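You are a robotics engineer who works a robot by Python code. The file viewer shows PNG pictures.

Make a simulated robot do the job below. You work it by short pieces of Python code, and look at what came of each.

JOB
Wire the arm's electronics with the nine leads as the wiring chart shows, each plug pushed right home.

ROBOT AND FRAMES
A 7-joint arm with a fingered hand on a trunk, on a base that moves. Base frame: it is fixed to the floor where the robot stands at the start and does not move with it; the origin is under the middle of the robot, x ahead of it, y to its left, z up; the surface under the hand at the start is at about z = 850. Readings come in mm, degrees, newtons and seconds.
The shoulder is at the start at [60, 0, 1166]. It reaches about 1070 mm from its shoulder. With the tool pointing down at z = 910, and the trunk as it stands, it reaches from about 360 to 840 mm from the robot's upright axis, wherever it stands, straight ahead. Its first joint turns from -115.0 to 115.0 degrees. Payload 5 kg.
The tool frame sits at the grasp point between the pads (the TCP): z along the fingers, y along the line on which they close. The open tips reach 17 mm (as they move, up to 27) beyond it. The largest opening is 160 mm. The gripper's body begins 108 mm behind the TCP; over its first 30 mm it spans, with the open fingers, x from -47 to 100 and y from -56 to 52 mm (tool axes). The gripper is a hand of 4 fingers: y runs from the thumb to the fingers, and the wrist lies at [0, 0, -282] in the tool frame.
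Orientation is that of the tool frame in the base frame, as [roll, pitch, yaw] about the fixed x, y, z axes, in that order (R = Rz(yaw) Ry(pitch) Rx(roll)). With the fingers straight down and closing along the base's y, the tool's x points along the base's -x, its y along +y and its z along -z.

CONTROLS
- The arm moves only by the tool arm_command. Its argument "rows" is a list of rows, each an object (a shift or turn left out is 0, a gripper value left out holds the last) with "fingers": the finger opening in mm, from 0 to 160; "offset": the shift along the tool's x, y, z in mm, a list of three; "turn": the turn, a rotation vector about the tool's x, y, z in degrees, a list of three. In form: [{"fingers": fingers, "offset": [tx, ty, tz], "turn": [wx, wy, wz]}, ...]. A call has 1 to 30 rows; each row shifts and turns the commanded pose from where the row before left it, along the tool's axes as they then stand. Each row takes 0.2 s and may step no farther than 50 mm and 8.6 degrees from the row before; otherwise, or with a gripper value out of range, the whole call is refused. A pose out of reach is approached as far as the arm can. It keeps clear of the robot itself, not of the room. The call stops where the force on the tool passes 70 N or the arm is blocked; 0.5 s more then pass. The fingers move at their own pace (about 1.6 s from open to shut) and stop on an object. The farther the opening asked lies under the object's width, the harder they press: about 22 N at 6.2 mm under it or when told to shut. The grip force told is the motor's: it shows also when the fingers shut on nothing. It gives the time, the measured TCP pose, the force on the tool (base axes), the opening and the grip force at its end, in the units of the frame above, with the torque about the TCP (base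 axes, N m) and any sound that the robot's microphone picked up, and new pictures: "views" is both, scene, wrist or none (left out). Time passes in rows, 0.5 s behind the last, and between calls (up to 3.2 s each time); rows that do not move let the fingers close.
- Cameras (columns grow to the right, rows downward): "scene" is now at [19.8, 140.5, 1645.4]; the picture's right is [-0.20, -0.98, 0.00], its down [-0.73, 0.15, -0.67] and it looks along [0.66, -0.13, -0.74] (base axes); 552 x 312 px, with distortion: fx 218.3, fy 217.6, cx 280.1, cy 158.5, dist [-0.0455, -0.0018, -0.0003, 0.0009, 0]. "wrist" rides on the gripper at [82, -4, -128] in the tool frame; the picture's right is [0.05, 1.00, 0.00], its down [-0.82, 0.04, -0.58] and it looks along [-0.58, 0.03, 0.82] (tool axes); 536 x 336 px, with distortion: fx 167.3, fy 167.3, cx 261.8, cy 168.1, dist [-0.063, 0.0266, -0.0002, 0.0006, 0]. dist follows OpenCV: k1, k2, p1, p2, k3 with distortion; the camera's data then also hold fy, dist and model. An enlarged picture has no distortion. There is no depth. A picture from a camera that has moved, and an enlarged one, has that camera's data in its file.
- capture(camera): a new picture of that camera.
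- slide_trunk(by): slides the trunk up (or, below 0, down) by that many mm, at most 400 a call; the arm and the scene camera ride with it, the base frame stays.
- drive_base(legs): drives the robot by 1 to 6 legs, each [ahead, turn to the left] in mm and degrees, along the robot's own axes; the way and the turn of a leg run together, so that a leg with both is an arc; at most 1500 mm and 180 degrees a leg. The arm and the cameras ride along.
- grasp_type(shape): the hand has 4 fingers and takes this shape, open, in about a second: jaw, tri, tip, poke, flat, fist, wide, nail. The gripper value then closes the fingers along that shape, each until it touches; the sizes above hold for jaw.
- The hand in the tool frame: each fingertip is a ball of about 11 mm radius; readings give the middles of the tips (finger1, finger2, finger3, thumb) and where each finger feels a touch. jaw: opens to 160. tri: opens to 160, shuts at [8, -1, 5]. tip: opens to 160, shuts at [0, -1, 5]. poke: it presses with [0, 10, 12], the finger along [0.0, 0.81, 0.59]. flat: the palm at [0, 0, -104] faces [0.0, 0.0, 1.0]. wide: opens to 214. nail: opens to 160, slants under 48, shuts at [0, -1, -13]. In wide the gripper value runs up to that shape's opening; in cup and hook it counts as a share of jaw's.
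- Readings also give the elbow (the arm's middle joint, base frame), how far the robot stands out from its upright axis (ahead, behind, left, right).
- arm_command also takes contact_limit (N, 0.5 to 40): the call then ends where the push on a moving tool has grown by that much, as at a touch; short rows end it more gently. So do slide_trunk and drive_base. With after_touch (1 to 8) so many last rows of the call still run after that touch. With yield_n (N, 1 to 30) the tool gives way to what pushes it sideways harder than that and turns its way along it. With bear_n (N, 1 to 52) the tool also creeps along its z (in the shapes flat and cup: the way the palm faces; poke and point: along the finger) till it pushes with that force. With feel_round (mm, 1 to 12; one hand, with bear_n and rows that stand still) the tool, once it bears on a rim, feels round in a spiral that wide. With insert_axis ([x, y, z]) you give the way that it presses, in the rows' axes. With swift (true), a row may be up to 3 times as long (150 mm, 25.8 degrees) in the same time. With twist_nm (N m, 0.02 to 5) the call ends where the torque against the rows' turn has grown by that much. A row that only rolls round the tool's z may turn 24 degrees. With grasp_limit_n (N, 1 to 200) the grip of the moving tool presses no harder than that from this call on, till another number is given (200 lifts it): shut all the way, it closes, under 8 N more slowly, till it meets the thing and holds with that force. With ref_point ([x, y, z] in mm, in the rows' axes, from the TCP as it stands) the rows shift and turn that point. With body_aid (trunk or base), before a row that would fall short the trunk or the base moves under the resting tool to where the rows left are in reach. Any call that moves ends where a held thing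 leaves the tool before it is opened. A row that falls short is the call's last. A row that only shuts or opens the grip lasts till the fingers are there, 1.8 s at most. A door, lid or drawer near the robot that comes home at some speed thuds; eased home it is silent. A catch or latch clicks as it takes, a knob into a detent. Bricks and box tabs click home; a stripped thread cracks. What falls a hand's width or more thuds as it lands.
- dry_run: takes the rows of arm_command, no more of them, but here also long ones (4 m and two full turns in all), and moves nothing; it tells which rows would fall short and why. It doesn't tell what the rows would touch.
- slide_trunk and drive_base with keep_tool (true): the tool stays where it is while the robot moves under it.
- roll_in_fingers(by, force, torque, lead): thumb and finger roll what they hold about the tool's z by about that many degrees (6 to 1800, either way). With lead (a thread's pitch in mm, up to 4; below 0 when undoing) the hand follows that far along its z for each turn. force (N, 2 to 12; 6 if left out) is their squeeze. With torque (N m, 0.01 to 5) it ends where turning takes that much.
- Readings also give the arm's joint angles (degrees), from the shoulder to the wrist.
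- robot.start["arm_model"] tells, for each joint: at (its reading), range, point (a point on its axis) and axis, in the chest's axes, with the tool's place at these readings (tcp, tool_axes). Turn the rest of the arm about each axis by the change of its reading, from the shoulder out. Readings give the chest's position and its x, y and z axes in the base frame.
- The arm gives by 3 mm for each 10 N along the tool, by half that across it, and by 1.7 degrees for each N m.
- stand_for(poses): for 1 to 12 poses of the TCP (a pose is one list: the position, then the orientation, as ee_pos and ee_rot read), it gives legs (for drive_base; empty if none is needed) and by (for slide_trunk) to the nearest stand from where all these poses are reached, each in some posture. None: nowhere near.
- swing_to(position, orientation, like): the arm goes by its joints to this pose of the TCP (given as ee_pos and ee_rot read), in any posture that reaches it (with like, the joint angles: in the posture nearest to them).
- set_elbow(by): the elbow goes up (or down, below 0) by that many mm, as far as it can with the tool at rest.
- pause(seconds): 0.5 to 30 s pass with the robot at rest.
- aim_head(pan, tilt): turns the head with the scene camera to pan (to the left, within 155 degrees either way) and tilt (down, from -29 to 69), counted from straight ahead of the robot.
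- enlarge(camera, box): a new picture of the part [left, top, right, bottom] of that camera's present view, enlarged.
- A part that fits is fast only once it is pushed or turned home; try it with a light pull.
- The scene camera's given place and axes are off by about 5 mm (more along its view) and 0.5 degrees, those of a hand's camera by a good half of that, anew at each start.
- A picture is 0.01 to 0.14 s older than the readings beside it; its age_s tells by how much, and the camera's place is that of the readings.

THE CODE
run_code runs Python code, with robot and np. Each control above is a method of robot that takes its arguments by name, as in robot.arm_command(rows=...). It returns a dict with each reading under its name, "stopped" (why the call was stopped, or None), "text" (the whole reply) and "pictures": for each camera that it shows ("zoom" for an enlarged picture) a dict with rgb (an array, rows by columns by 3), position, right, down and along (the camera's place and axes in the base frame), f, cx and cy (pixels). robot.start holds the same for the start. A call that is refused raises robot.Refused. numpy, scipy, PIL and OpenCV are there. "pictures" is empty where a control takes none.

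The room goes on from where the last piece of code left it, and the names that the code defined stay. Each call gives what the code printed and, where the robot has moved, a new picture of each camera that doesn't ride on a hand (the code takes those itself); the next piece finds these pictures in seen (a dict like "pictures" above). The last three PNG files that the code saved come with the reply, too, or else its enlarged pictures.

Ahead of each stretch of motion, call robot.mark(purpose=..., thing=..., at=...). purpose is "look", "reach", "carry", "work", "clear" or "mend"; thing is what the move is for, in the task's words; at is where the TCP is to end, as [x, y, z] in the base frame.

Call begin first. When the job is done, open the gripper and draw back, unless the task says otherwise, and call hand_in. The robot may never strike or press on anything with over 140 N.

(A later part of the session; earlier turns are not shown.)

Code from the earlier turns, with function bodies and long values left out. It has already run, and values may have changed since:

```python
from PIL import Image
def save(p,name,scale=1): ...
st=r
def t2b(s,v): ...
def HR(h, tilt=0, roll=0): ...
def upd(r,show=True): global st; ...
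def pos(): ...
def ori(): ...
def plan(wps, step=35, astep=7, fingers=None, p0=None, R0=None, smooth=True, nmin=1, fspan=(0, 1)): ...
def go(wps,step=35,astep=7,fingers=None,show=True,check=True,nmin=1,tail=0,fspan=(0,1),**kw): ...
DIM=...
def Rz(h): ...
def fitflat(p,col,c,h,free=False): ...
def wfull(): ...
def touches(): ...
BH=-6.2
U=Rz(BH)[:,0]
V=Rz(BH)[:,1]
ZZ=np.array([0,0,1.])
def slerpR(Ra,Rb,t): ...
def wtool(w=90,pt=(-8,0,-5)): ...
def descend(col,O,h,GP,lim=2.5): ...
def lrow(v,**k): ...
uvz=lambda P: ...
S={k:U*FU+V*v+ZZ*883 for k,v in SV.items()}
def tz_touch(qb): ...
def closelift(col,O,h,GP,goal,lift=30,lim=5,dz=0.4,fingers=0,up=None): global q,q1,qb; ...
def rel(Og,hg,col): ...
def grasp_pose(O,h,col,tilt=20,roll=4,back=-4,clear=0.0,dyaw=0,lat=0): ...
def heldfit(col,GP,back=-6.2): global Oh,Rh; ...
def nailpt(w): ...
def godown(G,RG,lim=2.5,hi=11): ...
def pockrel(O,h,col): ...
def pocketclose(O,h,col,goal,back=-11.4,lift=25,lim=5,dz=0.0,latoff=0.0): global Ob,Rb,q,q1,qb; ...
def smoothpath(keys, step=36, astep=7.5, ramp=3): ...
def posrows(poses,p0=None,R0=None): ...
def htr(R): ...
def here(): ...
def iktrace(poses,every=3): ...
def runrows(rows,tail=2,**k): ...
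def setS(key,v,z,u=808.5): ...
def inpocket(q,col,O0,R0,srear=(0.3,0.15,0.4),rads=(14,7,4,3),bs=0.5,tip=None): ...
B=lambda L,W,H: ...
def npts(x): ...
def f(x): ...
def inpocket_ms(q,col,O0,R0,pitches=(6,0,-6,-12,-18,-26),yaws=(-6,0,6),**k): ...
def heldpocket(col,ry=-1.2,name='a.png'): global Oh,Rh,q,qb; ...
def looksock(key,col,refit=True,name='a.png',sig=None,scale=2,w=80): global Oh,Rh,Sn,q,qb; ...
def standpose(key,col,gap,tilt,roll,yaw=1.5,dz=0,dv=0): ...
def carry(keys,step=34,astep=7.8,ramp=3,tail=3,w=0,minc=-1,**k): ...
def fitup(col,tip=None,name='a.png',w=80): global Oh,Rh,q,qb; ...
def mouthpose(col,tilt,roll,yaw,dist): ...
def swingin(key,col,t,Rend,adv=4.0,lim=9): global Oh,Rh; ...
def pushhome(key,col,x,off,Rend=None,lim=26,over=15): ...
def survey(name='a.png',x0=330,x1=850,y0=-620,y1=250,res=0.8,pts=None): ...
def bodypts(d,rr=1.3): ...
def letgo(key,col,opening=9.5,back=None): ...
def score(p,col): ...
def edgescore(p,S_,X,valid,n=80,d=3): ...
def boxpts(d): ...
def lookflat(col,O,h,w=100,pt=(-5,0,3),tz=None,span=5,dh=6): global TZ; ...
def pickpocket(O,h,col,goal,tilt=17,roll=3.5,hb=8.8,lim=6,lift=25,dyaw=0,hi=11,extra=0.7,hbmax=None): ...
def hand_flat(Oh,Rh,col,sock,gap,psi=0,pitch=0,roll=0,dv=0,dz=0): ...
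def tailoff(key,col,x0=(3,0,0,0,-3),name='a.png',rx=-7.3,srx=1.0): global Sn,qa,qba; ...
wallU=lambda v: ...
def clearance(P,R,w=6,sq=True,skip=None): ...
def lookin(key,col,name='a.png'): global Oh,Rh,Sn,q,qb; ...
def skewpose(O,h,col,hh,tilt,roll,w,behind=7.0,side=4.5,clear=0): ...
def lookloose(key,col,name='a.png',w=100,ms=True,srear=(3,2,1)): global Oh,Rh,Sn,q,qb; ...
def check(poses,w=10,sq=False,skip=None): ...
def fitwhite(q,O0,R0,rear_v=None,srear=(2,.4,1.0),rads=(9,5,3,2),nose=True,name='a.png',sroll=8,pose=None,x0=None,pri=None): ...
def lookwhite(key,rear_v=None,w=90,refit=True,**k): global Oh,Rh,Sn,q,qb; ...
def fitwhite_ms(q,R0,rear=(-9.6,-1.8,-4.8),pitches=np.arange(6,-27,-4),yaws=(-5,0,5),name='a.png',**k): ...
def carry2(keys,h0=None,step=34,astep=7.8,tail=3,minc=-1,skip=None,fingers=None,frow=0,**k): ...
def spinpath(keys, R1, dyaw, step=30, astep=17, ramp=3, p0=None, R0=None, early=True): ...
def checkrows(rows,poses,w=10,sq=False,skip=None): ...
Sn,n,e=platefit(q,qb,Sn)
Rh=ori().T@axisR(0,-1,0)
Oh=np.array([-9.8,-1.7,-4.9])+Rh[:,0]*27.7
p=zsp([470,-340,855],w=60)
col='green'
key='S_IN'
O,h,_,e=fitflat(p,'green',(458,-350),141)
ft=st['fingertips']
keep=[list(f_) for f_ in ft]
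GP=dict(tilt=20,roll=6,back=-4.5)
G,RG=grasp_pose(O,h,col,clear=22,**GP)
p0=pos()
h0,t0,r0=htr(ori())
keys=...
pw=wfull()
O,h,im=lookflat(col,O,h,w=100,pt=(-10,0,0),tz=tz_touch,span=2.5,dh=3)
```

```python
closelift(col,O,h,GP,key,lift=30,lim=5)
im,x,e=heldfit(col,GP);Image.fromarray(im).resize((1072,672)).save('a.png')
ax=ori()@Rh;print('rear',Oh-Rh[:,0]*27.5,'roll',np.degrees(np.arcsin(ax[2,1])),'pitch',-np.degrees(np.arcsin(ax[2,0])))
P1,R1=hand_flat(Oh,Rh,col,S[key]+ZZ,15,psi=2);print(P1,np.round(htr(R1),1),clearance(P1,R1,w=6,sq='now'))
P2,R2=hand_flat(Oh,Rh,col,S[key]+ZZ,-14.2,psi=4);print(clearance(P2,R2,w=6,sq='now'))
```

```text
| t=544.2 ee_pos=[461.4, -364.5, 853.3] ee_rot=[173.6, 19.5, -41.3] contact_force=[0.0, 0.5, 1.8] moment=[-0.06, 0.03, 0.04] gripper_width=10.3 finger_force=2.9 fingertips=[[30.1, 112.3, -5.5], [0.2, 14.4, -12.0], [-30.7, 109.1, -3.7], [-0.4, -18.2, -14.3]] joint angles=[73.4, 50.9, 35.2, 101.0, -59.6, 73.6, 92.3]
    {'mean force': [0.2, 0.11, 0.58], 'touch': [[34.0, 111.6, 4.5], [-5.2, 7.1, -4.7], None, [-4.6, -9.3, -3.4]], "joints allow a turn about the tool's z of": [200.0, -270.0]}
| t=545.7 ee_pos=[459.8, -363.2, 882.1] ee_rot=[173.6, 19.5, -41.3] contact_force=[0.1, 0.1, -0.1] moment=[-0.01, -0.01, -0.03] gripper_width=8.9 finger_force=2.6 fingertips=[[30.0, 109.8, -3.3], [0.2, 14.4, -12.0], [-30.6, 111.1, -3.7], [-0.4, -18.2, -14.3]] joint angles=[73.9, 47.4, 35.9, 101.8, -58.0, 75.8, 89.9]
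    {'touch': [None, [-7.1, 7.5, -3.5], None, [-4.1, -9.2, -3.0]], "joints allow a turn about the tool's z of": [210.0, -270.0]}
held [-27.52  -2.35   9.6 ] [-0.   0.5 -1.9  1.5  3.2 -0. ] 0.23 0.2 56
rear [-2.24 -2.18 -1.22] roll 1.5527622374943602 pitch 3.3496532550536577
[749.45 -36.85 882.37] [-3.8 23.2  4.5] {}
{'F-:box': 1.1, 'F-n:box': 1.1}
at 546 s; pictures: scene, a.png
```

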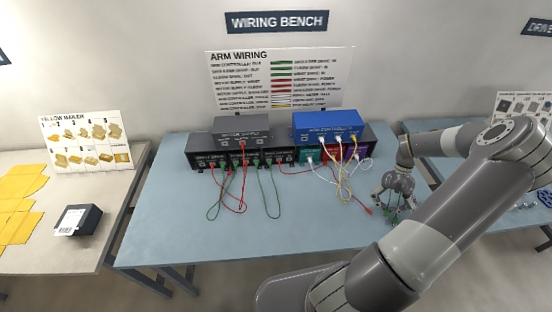

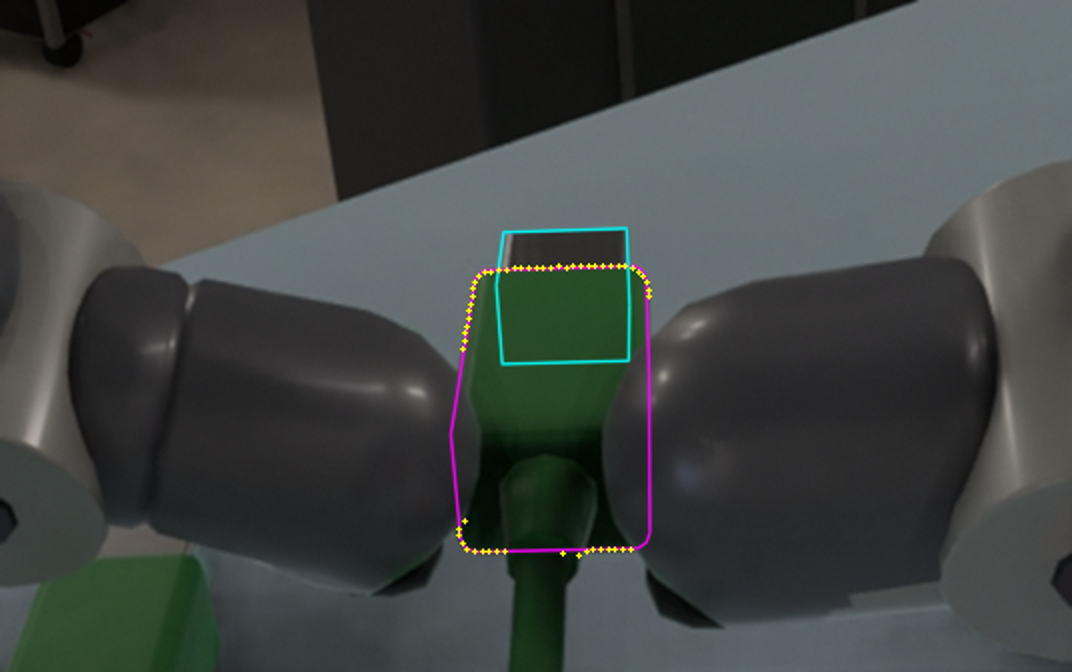

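```python
P1,R1=hand_flat(Oh,Rh,col,S[key]+ZZ*1.5,17,psi=2);H1=htr(R1);p0=pos()
keys=[(p0+np.array([2,4,60]),-200,19,6),(np.array([468,-320,975.]),-115,18,5),(np.array([485,-190,965.]),-35,20,5),(np.array([610,-50,920.]),H1[0],22,4.5),(P1-U*25+ZZ*6,*H1),(P1,*H1)]
r=carry2(keys,h0=-219,step=38,astep=12,swift=True,tail=2)
t=looksock(key,col)
```

```text
0 [ 462. -361.  891.] [ 74.  46.  36. 102. -59.  77.  88.] 0.0
5 [ 465. -343.  954.] [ 76.  34.  45. 116. -68.  71.  57.] 0.0
10 [ 470. -301.  970.] [ 88.  21.  59. 134. -72.  48.  23.] 0.0
15 [ 489. -209.  964.] [110.  16.  81. 147. -71.  22. -15.] 16.8
20 [596. -75. 926.] [ 72.  30.  63. 142. -95.  22. -18.] 0.0
25 [739. -36. 885.] [ 50.  48.  53. 120. -97.  31. -27.] 0.0
26 [747. -37. 883.] [ 50.  49.  53. 118. -96.  32. -29.] 0.0
27 would fall short: row 16, 17, 18, 19 (row 16: joint 4 at its end (1 is at the shoulder); short by 13.0 mm and 6.0 degrees; another posture of the arm reaches the last pose; with body_aid the robot looks for a place from which the rows are in reach) {}
Traceback (most recent call last):
  File "code282", line 3, in <module>
    r=carry2(keys,h0=-219,step=38,astep=12,swift=True,tail=2)
  File "code259", line 19, in carry2
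    assert ok
           ^^
AssertionError
at 546 s; pictures: scene
```

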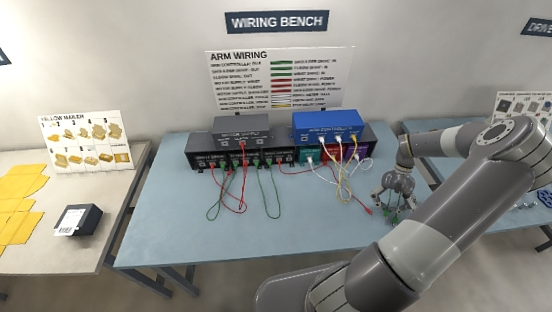

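```python
keys=[(p0+np.array([2,4,60]),-200,18,6),(np.array([480,-325,980.]),-115,10,4),(np.array([520,-200,980.]),-38,8,4),(np.array([630,-50,925.]),H1[0],16,4.5),(P1-U*25+ZZ*6,*H1),(P1,*H1)]
r=carry2(keys,h0=-219,step=38,astep=12,swift=True,tail=2)
t=looksock(key,col)
```

```text
0 [ 462. -361.  891.] [ 74.  46.  36. 102. -59.  76.  88.] 0.0
5 [ 470. -345.  957.] [ 80.  33.  47. 117. -65.  67.  55.] 0.0
10 [ 486. -305.  977.] [ 96.  27.  65. 129. -64.  51.   8.] 0.0
15 [ 523. -208.  975.] [102.  33.  81. 135. -67.  48. -37.] 0.0
20 [630. -65. 927.] [ 71.  42.  69. 132. -85.  40. -40.] 0.0
25 [747. -37. 883.] [  53.   52.   57.  118. -100.   36.  -30.] 0.0
26 every row is in reach {}
| t=551.6 ee_pos=[746.0, -38.1, 884.8] ee_rot=[175.2, 23.1, 174.2] contact_force=[0.6, -0.4, -0.9] moment=[0.02, 0.02, 0.0] gripper_width=8.9 finger_force=2.6 fingertips=[[29.7, 109.4, -3.7], [0.2, 14.4, -12.0], [-29.6, 108.0, -2.2], [-0.4, -18.2, -14.3]] joint angles=[53.5, 52.4, 57.7, 118.5, -100.1, 37.4, -30.3]
    {'mean force': [0.32, -0.27, 0.08], 'touch': [None, [-5.2, 5.8, -2.2], None, [-2.9, -10.4, -1.5]], "joints allow a turn about the tool's z of": [240.0, -140.0]}
in-hand change [ 0.  -0.5  0.3 -0.1  0.5 -1. ] e 0.31 bias -0.3 4 level tilt 23.5
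socket [807.6  42.7 883.7] 60 0.05
tip u,v,z [-16.5  -1.9   1.6] yaw,pitch,roll [ 1.   0.4 -0.2] F [ 0.6 -0.3 -0.9]
at 552 s; pictures: scene, a.png
```

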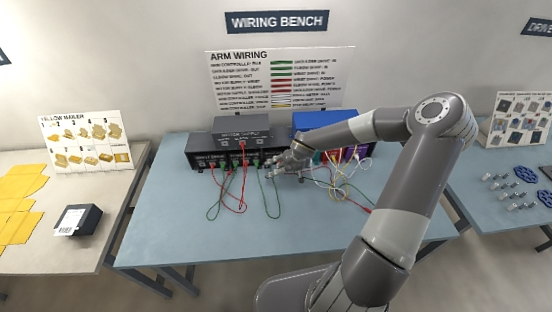

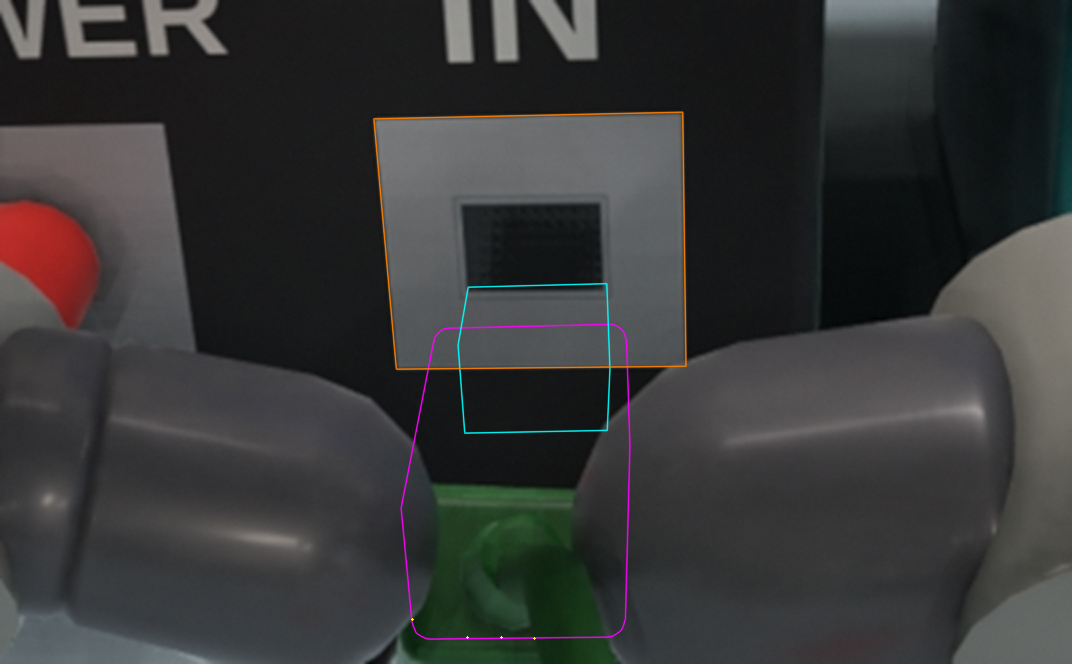

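```python
q,qb=wtool(w=110,pt=(0,-2,0));save(q,'a.png',2)
pw=wfull();save(pw[0] if isinstance(pw,tuple) else pw,'b.png',2)
im,tp=survey(name='c.png',x0=360,x1=850,y0=-600,y1=100,res=0.7,pts=([650,-450,855],[470,-400,855],[700,-200,855],[500,-220,855],[700,-30,855]))
```

```text
at 562 s; pictures: a.png, b.png, c.png
```

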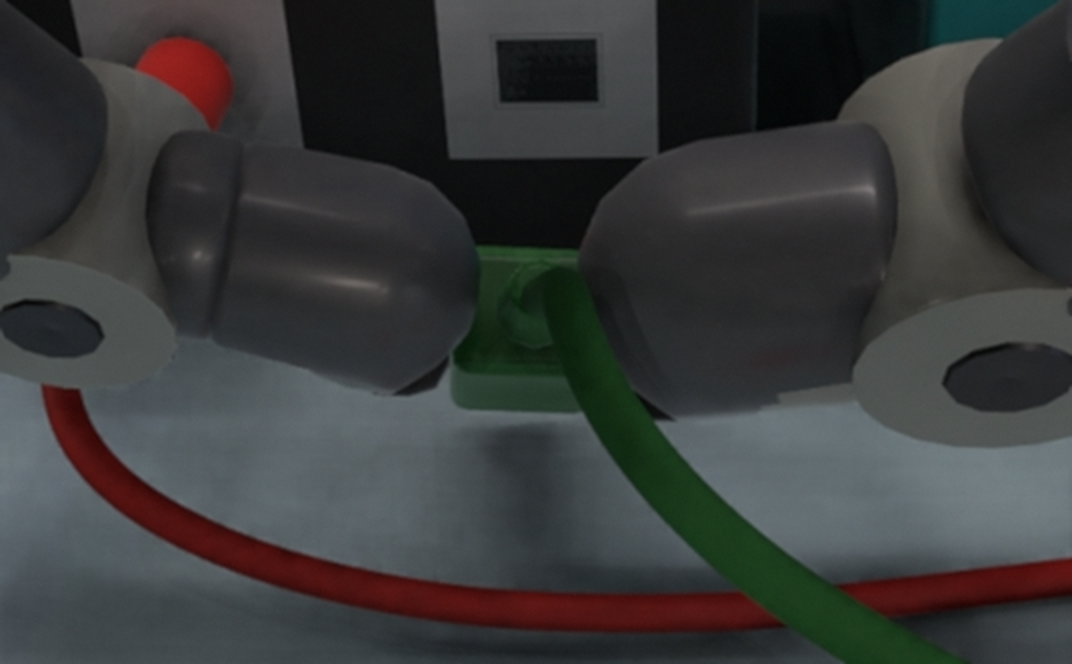

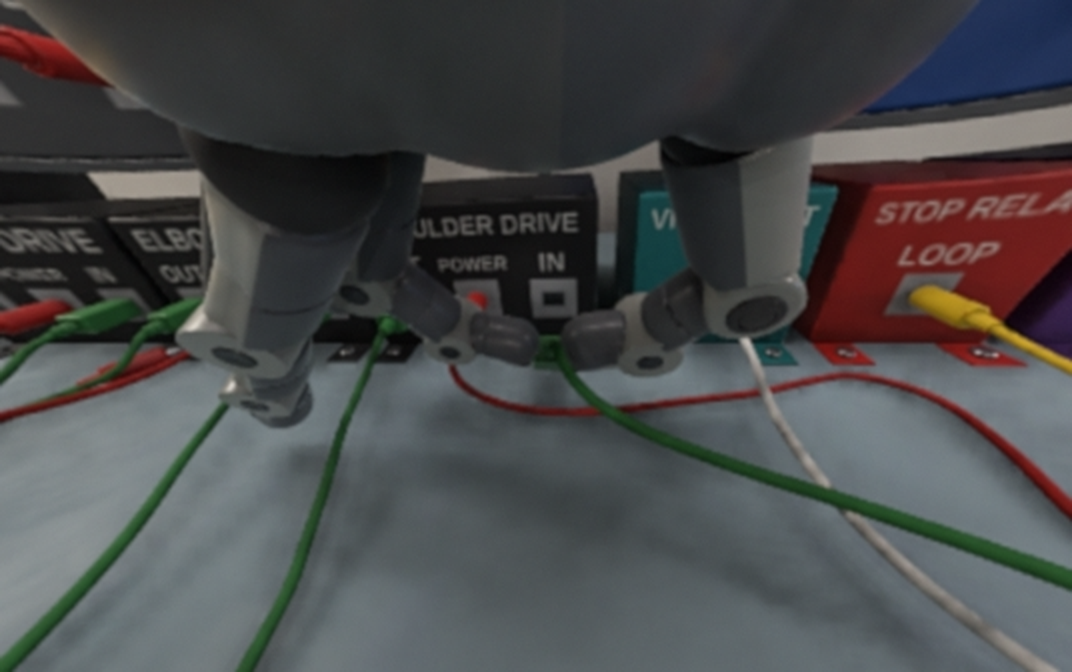

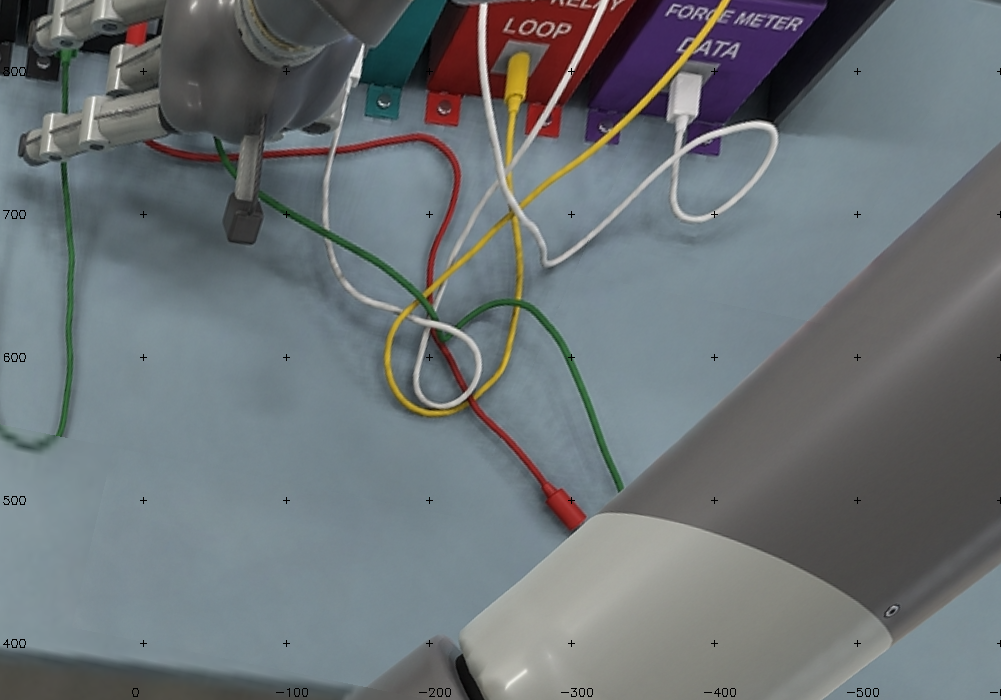

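```python
robot.mark(purpose='mend',thing='green plug, level it on the bench',at=[672.,-45.,854.])
p0=pos();hh=BH+6
Rl=HR(hh,20,5.5);cen=(U*668+V*32);G,_=grasp_pose(np.r_[cen[:2],856]+Rz(hh)[:,0]*33,hh,col,tilt=20,roll=5.5,back=-5.5,clear=1.0);print(G,uvz(G),clearance(G,Rl,w=9,sq='now'))
keys=[(p0-U*25+ZZ*5,BH+2,22,5),(G+U*26+ZZ*34,hh,20,5.5),(G+U*10+ZZ*12,hh,20,5.5),(G+U*2+ZZ*3,hh,20,5.5)]
r=carry2(keys,step=12,tail=0)
r=go([(G,Rl)],step=1.5,contact_limit=4,check=False,tail=1)
q,qb=wtool(w=90,pt=(-12,0,-7));save(q,'b.png',2)
im,x,e=heldfit(col,dict(tilt=20,roll=5.5),back=-5);Image.fromarray(im).resize((1072,672)).save('a.png')
```

```text
[672.1  -38.55 854.13] [672.3  34.3 854.1] {'thumb:tab': 3.3, 'F+:tab': -2.3, 'F+n:tab': -0.2}
0 [745. -38. 884.] [  54.   52.   58.  119. -100.   37.  -30.] 0.0
5 [700. -40. 886.] [ 59.  50.  60. 124. -95.  36. -37.] 0.0
10 [674. -39. 857.] [  59.   52.   57.  128. -104.   34.  -29.] 0.0
11 every row is in reach {}
| t=565.5 ee_pos=[672.6, -37.0, 858.1] ee_rot=[174.3, 19.8, 177.7] contact_force=[0.2, 0.6, 0.4] moment=[-0.02, 0.03, -0.03] gripper_width=8.2 finger_force=3.0 fingertips=[[30.0, 109.2, -4.2], [0.2, 14.4, -12.0], [-30.7, 110.3, -3.4], [-0.4, -18.2, -14.3]] joint angles=[58.5, 51.5, 57.1, 128.0, -104.0, 34.2, -27.9]
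    {'touch': [None, [-5.4, 6.8, -2.6], None, [-5.4, -9.8, -1.9]], "joints allow a turn about the tool's z of": [240.0, -150.0]}
| t=567.0 ee_pos=[672.6, -38.2, 853.2] ee_rot=[173.3, 19.6, 177.9] contact_force=[0.6, 2.0, 3.6] moment=[0.36, 0.08, -0.07] gripper_width=8.3 finger_force=4.8 fingertips=[[29.6, 108.3, -3.0], [-0.5, 12.5, -12.5], [-30.0, 102.5, 0.2], [-0.4, -18.2, -14.3]] joint angles=[59.2, 52.3, 56.9, 127.7, -103.2, 33.0, -29.4]
    {'touch': [[32.8, 108.2, 4.7], [-5.8, 6.0, -3.1], None, [-5.6, -10.4, -2.2]], "joints allow a turn about the tool's z of": [240.0, -150.0]}
held [-27.37  -2.71   6.55] [ 0.  -0.2  0.7  1.7  0.4 -0.9] 0.13 -0.5 45
at 567 s; pictures: scene, b.png, a.png
```

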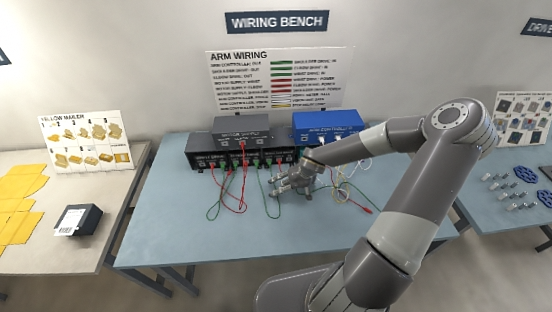

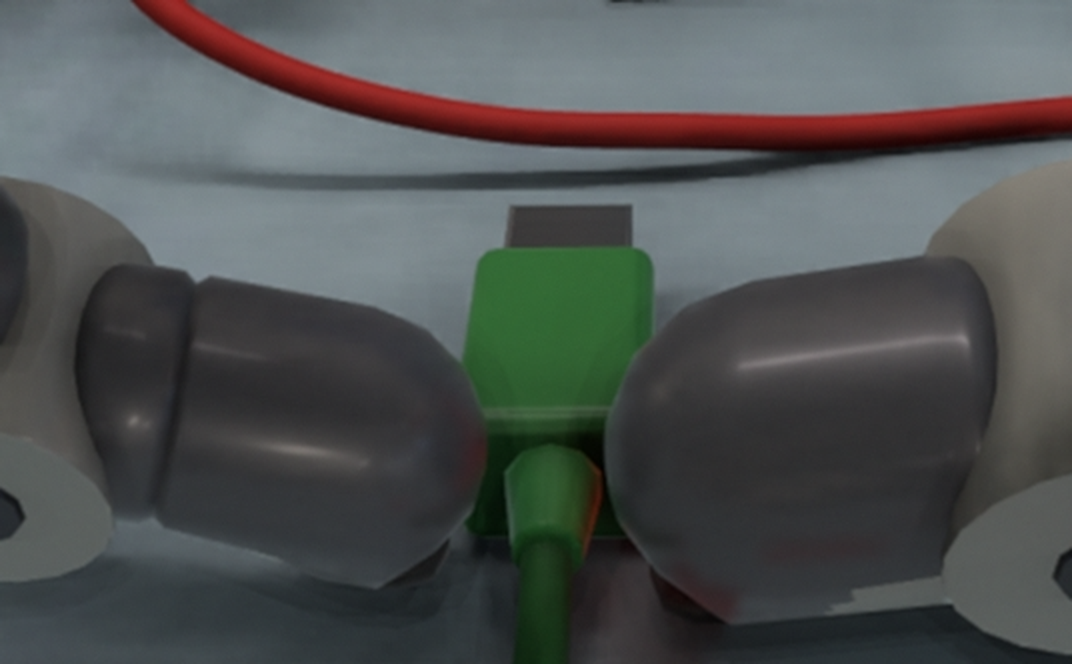

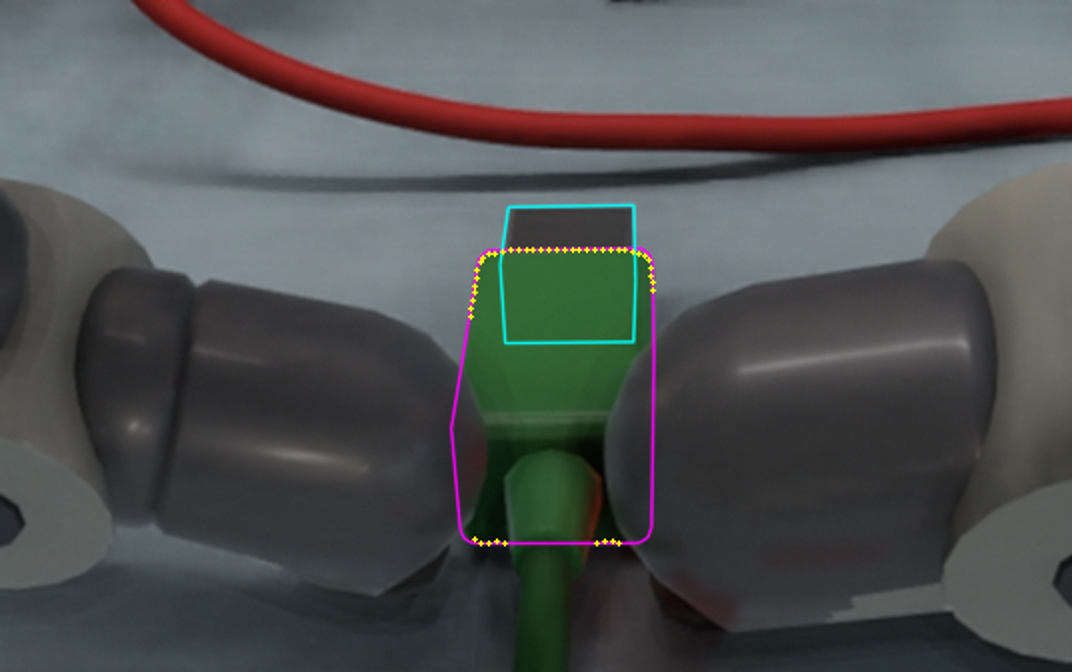

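```python
S[key]=Sn.copy()
robot.mark(purpose='carry',thing='green plug to SHOULDER DRIVE IN',at=[float(v) for v in S[key]-U*50])
P1,R1=hand_flat(Oh,Rh,col,Sn,12,psi=2,pitch=-4,dz=2);H1=htr(R1);print(P1,H1);p0=pos()
keys=[(p0+ZZ*24+U*6,BH+5,22,5),(P1-U*22+ZZ*3,*H1),(P1,*H1)]
r=carry2(keys,step=16,tail=1)
t=looksock(key,col,sig=(.1,1,1.5,3,8,3))
```

```text
[753.97 -37.89 879.62] (np.float64(-3.0318056239699853), np.float64(24.368211903985305), np.float64(3.7707035054963445))
0 [673. -38. 858.] [  60.   52.   57.  128. -104.   33.  -29.] 0.0
5 [720. -36. 881.] [  56.   51.   58.  124. -105.   36.  -25.] 0.0
9 [754. -38. 880.] [  53.   53.   57.  118. -103.   37.  -28.] 0.0
10 every row is in reach {}
| t=569.4 ee_pos=[754.5, -38.1, 878.2] ee_rot=[176.7, 24.6, 175.7] contact_force=[0.7, 0.3, -0.6] moment=[0.03, 0.0, 0.02] gripper_width=8.2 finger_force=3.3 fingertips=[[29.3, 110.5, -4.5], [0.1, 12.5, -13.1], [-30.1, 110.3, -4.1], [0.1, -19.0, -13.6]] joint angles=[52.1, 53.4, 56.8, 118.2, -105.3, 38.0, -27.1]
    {'touch': [None, [-5.8, 6.1, -2.3], None, [-4.1, -10.2, -1.2]], "joints allow a turn about the tool's z of": [240.0, -150.0]}
in-hand change [ 0.  -0.1  0.3  0.2  3.8  0.2] e 1.35 bias -0.0 2 level tilt 24.1
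socket [807.6  42.3 884.9] 61 0.03
tip u,v,z [-10.8   0.5  -0.7] yaw,pitch,roll [ 2.2 -0.7 -0.6] F [ 0.7  0.4 -0.6]
at 569 s; pictures: scene, a.png
```

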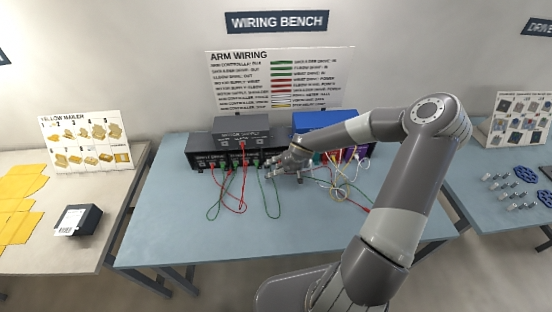

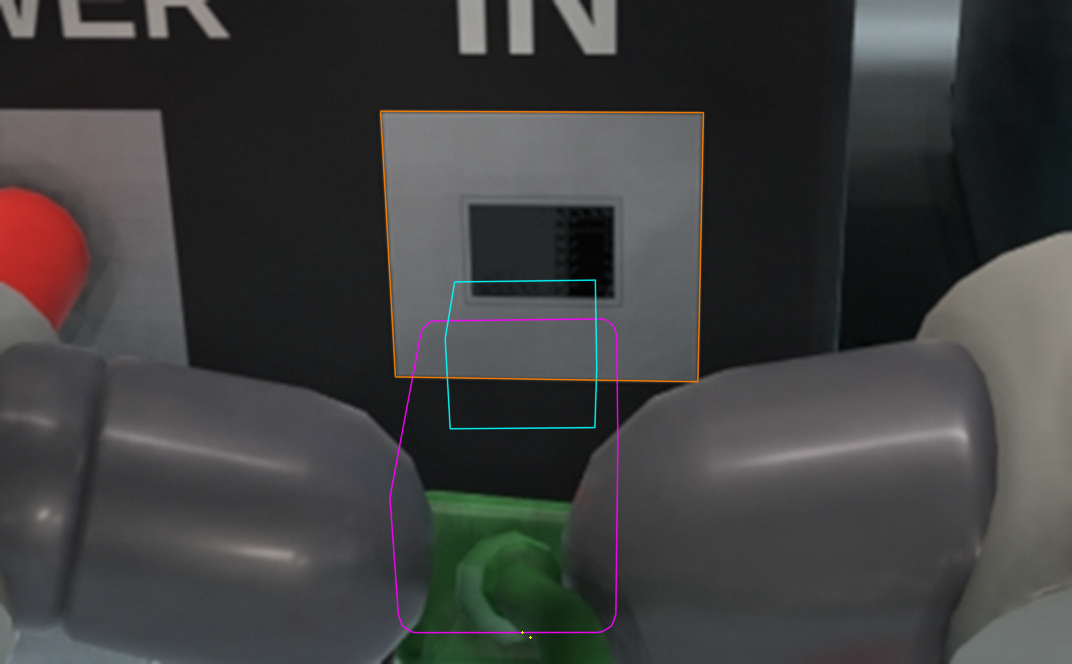

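```python
robot.mark(purpose='mend',thing='green plug, regrip on its strain relief',at=[662.,-48.,854.])
p0=pos();hh=18
Rl=HR(hh,19,6.8);G,_=grasp_pose(np.r_[660,-50,856]+Rz(hh)[:,0]*33,hh,col,tilt=19,roll=6.8,back=-5.5,clear=1.5);print(G,clearance(G,Rl,w=9,sq='now'))
d=Rz(hh)[:,0]
keys=[(p0-U*22+ZZ*10,BH+3,22,5),(G+d*28+ZZ*34,hh-5,19,6.5),(G+d*10+ZZ*12,hh,19,6.8),(G+d*2+ZZ*3,hh,19,6.8)]
r=carry2(keys,step=13,tail=0)
r=go([(G,Rl)],step=1.5,contact_limit=4,check=False)
r=upd(robot.arm_command(rows=[dict(fingers=14),dict()]))
O=t2b(st,[-27.4,-2.7,6.5]);O[2]=856;h=hh
O,h,im=lookflat(col,O,h,w=110,pt=(-15,0,0),tz=lambda qb:849.8,span=5,dh=12);Image.fromarray(im).resize((1072,672)).save('a.png');print(pockrel(O,h,col))
```

```text
[663.47 -46.68 855.07] {'thumb:tab': 3.8, 'F+:tab': 2.6, 'F+n:tab': 5.3}
0 [753. -38. 880.] [  53.   53.   57.  118. -104.   38.  -28.] 0.0
5 [705. -37. 888.] [ 61.  53.  62. 122. -88.  37. -54.] 0.0
10 [667. -45. 860.] [ 66.  57.  62. 124. -86.  35. -69.] 0.0
11 [665. -46. 858.] [ 66.  57.  61. 125. -87.  35. -68.] 0.0
12 every row is in reach {}
| t=572.3 ee_pos=[664.9, -47.2, 859.3] ee_rot=[172.9, 18.8, -164.2] contact_force=[-0.3, 0.6, 0.7] moment=[-0.02, 0.0, -0.01] gripper_width=7.2 finger_force=3.3 fingertips=[[30.2, 109.4, -3.6], [0.7, 13.8, -12.0], [-30.1, 108.2, -3.1], [0.1, -17.8, -13.6]] joint angles=[66.4, 56.9, 61.6, 124.8, -87.0, 35.4, -68.7]
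    {'touch': [None, [-5.7, 7.1, -1.9], None, [-5.7, -8.6, -1.4]], "joints allow a turn about the tool's z of": [360.0, -100.0]}
| t=573.6 ee_pos=[663.4, -46.6, 855.8] ee_rot=[172.5, 18.7, -164.8] contact_force=[0.6, 0.0, 1.7] moment=[0.12, 0.05, -0.04] gripper_width=7.1 finger_force=5.0 fingertips=[[30.6, 110.9, -3.5], [0.7, 13.8, -12.0], [-30.0, 110.5, -2.7], [-0.3, -17.4, -14.3]] joint angles=[66.3, 57.2, 61.2, 124.9, -87.2, 35.0, -67.8]
    {'touch': [None, [-6.1, 7.2, -1.7], None, [-7.3, -10.0, -2.1]], "joints allow a turn about the tool's z of": [360.0, -100.0]}
| t=574.8 ee_pos=[663.5, -46.7, 855.4] ee_rot=[172.8, 18.6, -164.7] contact_force=[0.1, 0.0, -0.1] moment=[0.02, 0.01, -0.04] gripper_width=13.6 finger_force=0.0 fingertips=[[29.9, 123.0, -15.9], [-0.3, 16.6, -11.6], [-30.1, 122.3, -11.8], [-0.2, -18.1, -14.3]] joint angles=[66.1, 57.0, 61.0, 125.0, -87.7, 34.8, -67.3]
    {'mean force': [-0.12, 0.27, 0.49], "joints allow a turn about the tool's z of": [360.0, -100.0]}
plug [695.49 -35.71 855.9 ] 20.0 e 0.66 bias 0.5 27 back,lat,nailh [-11.   -1.2   2.1]
[-11.   -1.2  12.2]
at 575 s; pictures: scene, a.png
```

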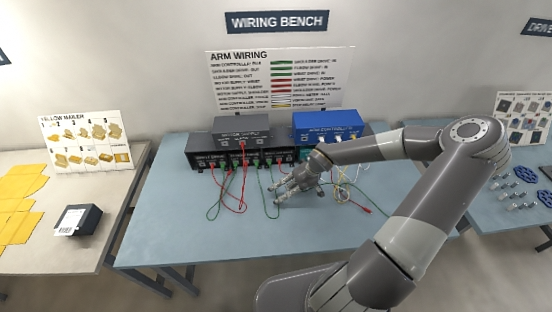

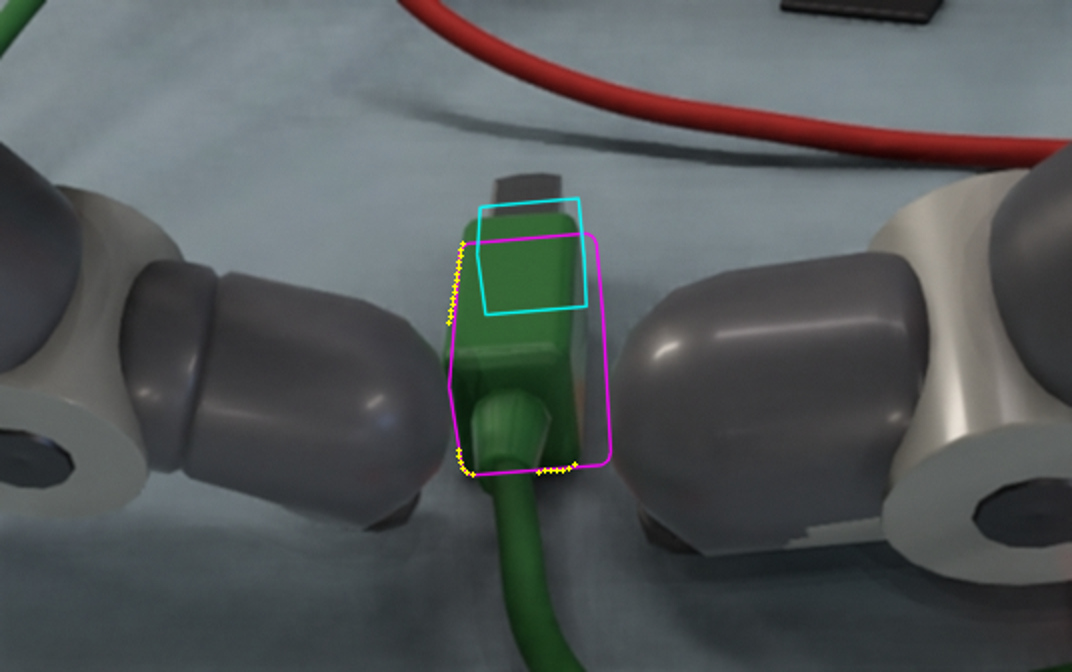

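```python
lft=Rz(hh)[:,1]
r=upd(robot.arm_command(rows=[dict(lrow(lft*3+ZZ*3),fingers=26),lrow(lft*4+ZZ*7),lrow(lft*3+ZZ*6),dict(),dict()]))
q,qb=wtool(w=150,pt=(-10,0,12));save(q,'a.png',2)
pw=wfull();save(pw[0] if isinstance(pw,tuple) else pw,'b.png',2)
```

```text
| t=576.0 ee_pos=[661.1, -38.3, 870.5] ee_rot=[172.8, 18.6, -164.7] contact_force=[-0.3, 0.1, 0.0] moment=[-0.02, -0.04, -0.02] gripper_width=24.2 finger_force=0.0 fingertips=[[29.9, 123.0, -15.9], [-0.5, 22.5, -10.6], [-30.1, 122.3, -11.8], [-0.6, -24.8, -14.6]] joint angles=[66.5, 55.2, 63.1, 126.0, -85.9, 35.6, -67.3]
    {'mean force': [-0.21, -0.1, 0.26], "joints allow a turn about the tool's z of": [360.0, -100.0]}
at 576 s; pictures: scene, a.png, b.png
```

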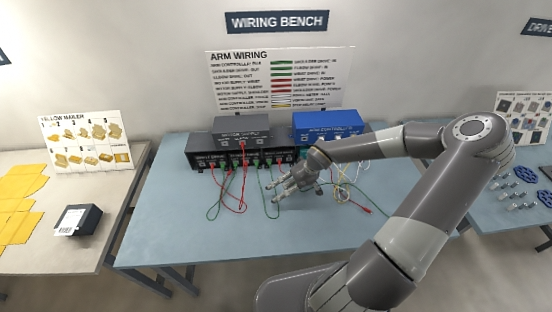

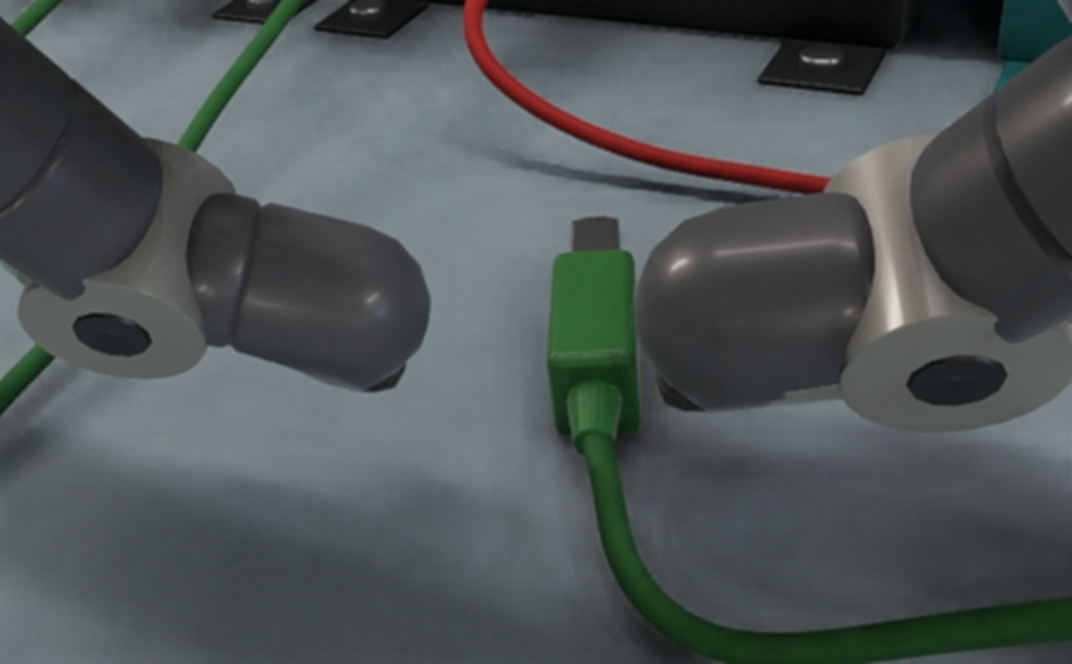

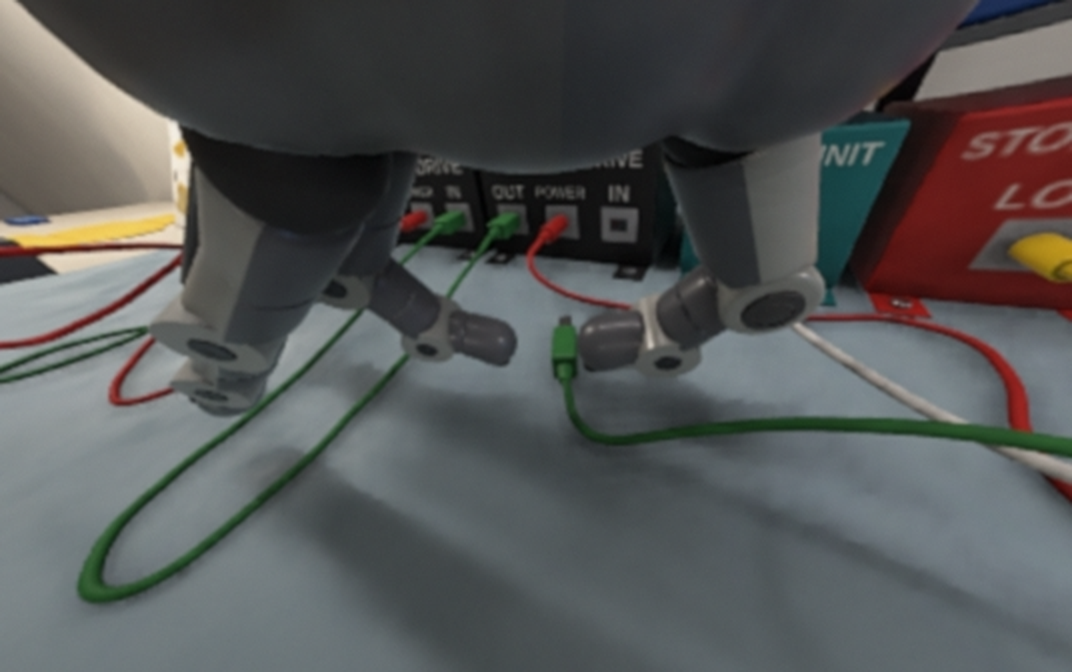

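```python
DIM['green_s']=dict(DIM['green'],W=12.2,H=15.4,nw=8.1,nh=11.7)
_sc0=score
def score(p,col): return _sc0(p,'green' if col=='green_s' else col)
O=np.array([697,-34.,857]);h=18
O,h,im=lookflat('green_s',O,h,w=120,pt=(-15,-8,15),tz=lambda qb:849.8,span=7,dh=9);Image.fromarray(im).resize((1072,672)).save('a.png')
```

```text
plug [693.78 -35.65 857.5 ] 17.4 e 0.19 bias -0.3 92 back,lat,nailh [-9.1  5.7 17.2]
at 576 s; pictures: a.png
```

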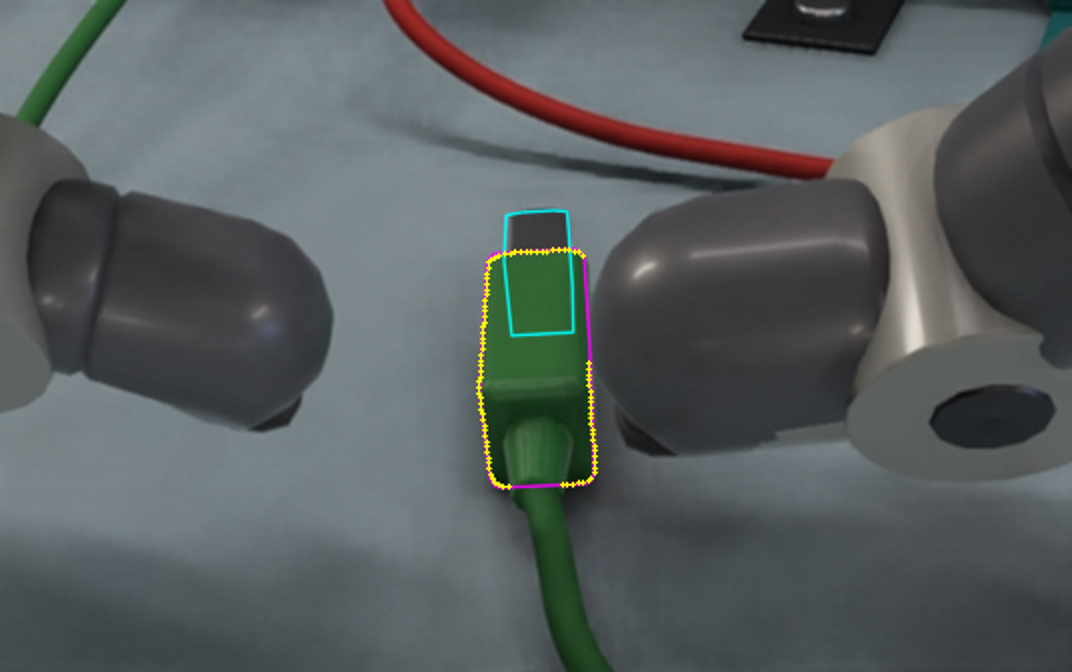

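```python
a=Rz(h);Rt=HR(h,7,7);nt=np.array([0,-15.7,-2.]);c=O-a[:,0]*14-a[:,1]*(6.1+3.0);c[2]=849.8+12.0
A=c-Rt@nt;print(A,pos(),clearance(A,Rt,w=24,sq=False))
lft=a[:,1]
r=go([((pos()+A)/2-lft*1.5+ZZ*1,slerpR(ori(),Rt,0.6)),(A-lft*0.5,Rt)],step=5,astep=3,check=False,show=False)
r=go([(A+lft*3,Rt),(A+lft*8+ZZ*4,Rt),(A+lft*13+ZZ*6,Rt),(A+lft*17+ZZ*7,Rt)],step=2.5,check=False,tail=2)
q,qb=wtool(w=150,pt=(0,0,12));save(q,'a.png',2)
```

```text
[678.64 -33.35 861.74] [660.66 -37.79 870.78] {}
| t=579.9 ee_pos=[675.2, -18.6, 868.0] ee_rot=[173.1, 6.8, -163.2] contact_force=[-0.5, -0.4, -1.0] moment=[0.0, 0.02, 0.0] gripper_width=24.2 finger_force=0.1 fingertips=[[29.9, 123.0, -15.9], [-0.5, 22.5, -10.6], [-30.1, 122.3, -11.8], [-0.6, -24.8, -14.6]] joint angles=[55.9, 57.3, 62.2, 115.0, -76.0, 52.7, -80.7]
    {'mean force': [-0.32, 0.17, -0.14], "joints allow a turn about the tool's z of": [360.0, -90.0]}
at 580 s; pictures: scene, a.png
```

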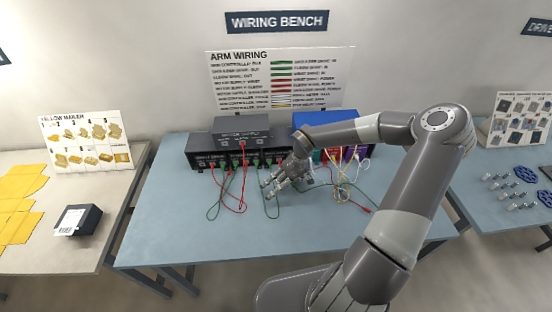

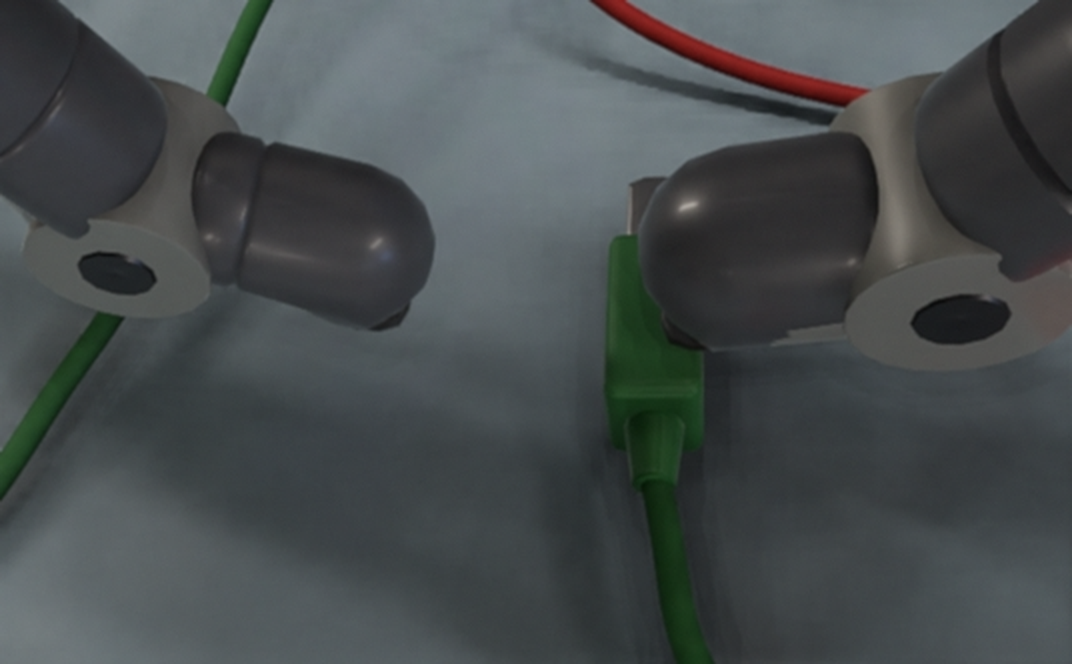

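```python
O0_,h0_=O.copy(),h
O,h,im=lookflat('green_s',O+lft*3,h,w=120,pt=(-5,-10,10),tz=lambda qb:849.8,span=7,dh=9);Image.fromarray(im).resize((1072,672)).save('a.png')
print('moved',(O-O0_)@a[:,0],(O-O0_)@a[:,1],h-h0_,'nail z',t2b(st,nt))
pw=wfull();save(pw[0] if isinstance(pw,tuple) else pw,'b.png',2)
```

```text
plug [693.83 -29.92 857.5 ] 16.3 e 0.2 bias 0.4 73 back,lat,nailh [12.5 13.7 16.5]
moved 1.7618588399265118 5.455072950758357 -1.1064703936862017 nail z [681.   -33.62 868.36]
at 580 s; pictures: a.png, b.png
```

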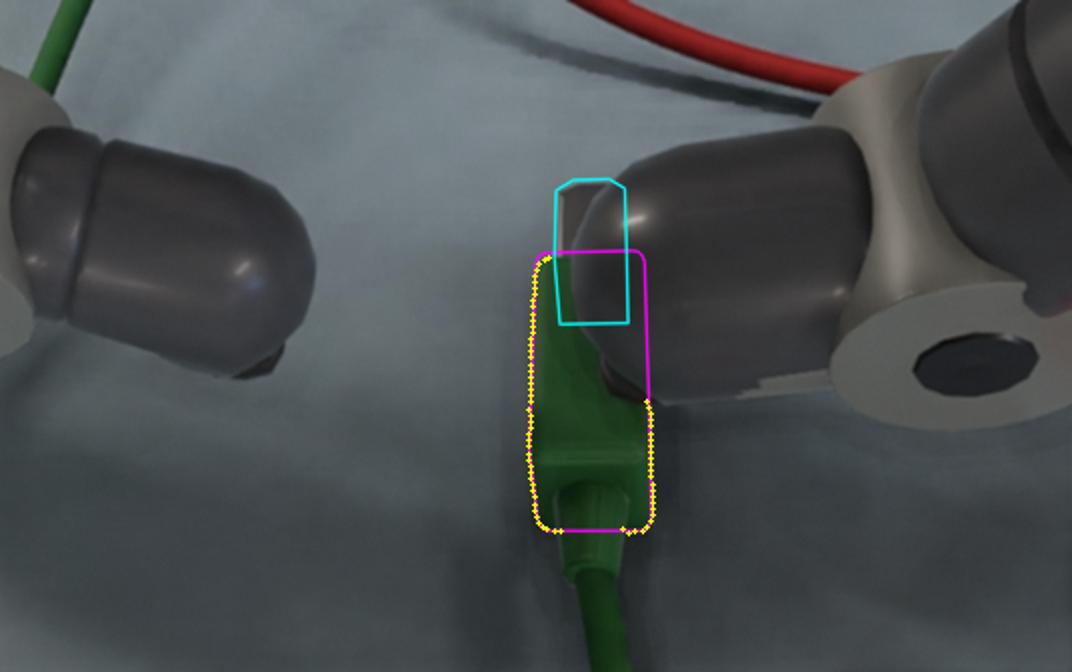

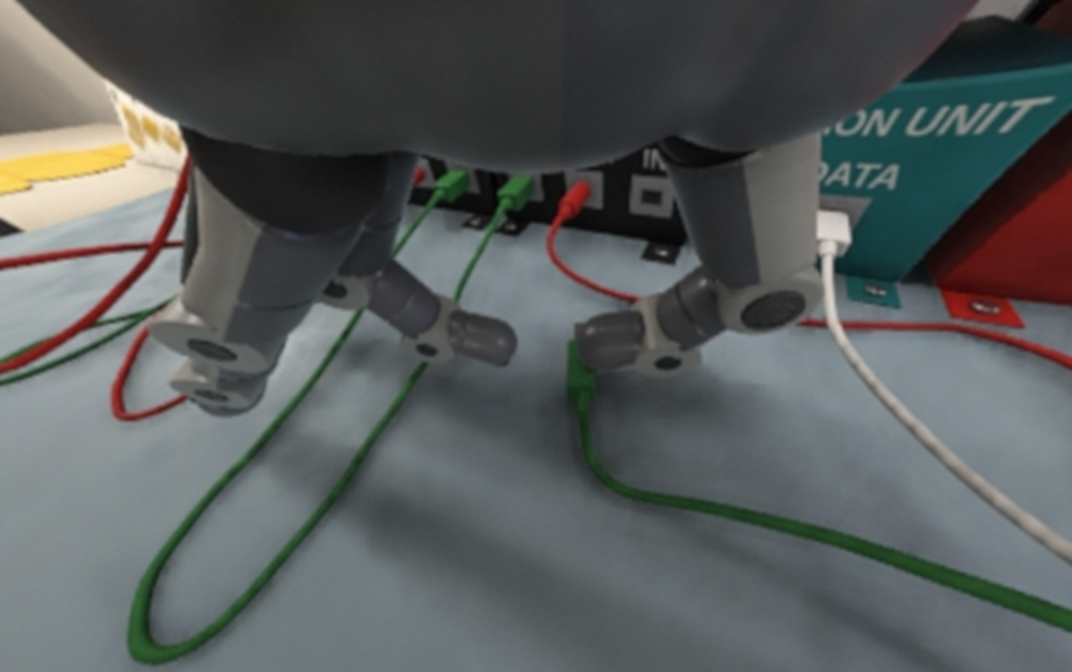

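```python
a=Rz(h);lft=a[:,1];Rt=HR(h,2,8);nf=np.array([0,14.3,-1.3]);c=O-a[:,0]*13+lft*(6.1-3.5);c[2]=849.8+15.4
A=c-Rt@nf;print(A,pos(),t2b(st,nt),(A+Rt@nt))
p0=pos()
r=go([(p0+ZZ*2.5-lft*6,slerpR(ori(),Rt,0.3)),(A+ZZ*7+lft*3,Rt),(A+ZZ*3.5,Rt)],step=5,astep=3,check=False,show=False)
rows,_=plan([(A-ZZ*3,Rt)],step=0.9,p0=A+ZZ*3.5,R0=Rt,smooth=False)
r=upd(robot.arm_command(rows=rows,contact_limit=2));print([None if t is None else ((t-O)@lft,t[2]) for t in touches()])
q,qb=wtool(w=120,pt=(0,10,2));save(q,'a.png',2)
```

```text
[684.58 -44.48 861.92] [676.46 -18.46 868.26] [681.   -33.62 868.36] [688.95 -59.69 861.72]
| t=583.7 ee_pos=[683.4, -44.0, 861.3] ee_rot=[171.7, 1.7, -164.3] contact_force=[-0.8, 0.0, 1.2] moment=[0.05, 0.0, -0.01] gripper_width=24.9 finger_force=0.1 fingertips=[[29.9, 123.0, -15.9], [-0.3, 23.9, -12.4], [-30.1, 122.3, -11.8], [-0.6, -24.8, -14.6]] joint angles=[54.9, 60.3, 60.9, 108.0, -73.1, 60.7, -89.7]
    {'stopped': "stopped in row 7: the force on the tool changed by as much as was asked; the commanded pose now lies on the row's line, as far along as the tool got", 'touch': [None, [6.3, 15.8, -2.0], None, None], "joints allow a turn about the tool's z of": [360.0, -80.0], 'stopped in row 7': "the force on the tool changed by as much as was asked; the commanded pose now lies on the row's line, as far along as the tool got"}
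[None, (np.float64(4.819902467262768), np.float64(865.3711072733388)), None, None]
at 584 s; pictures: scene, a.png
```

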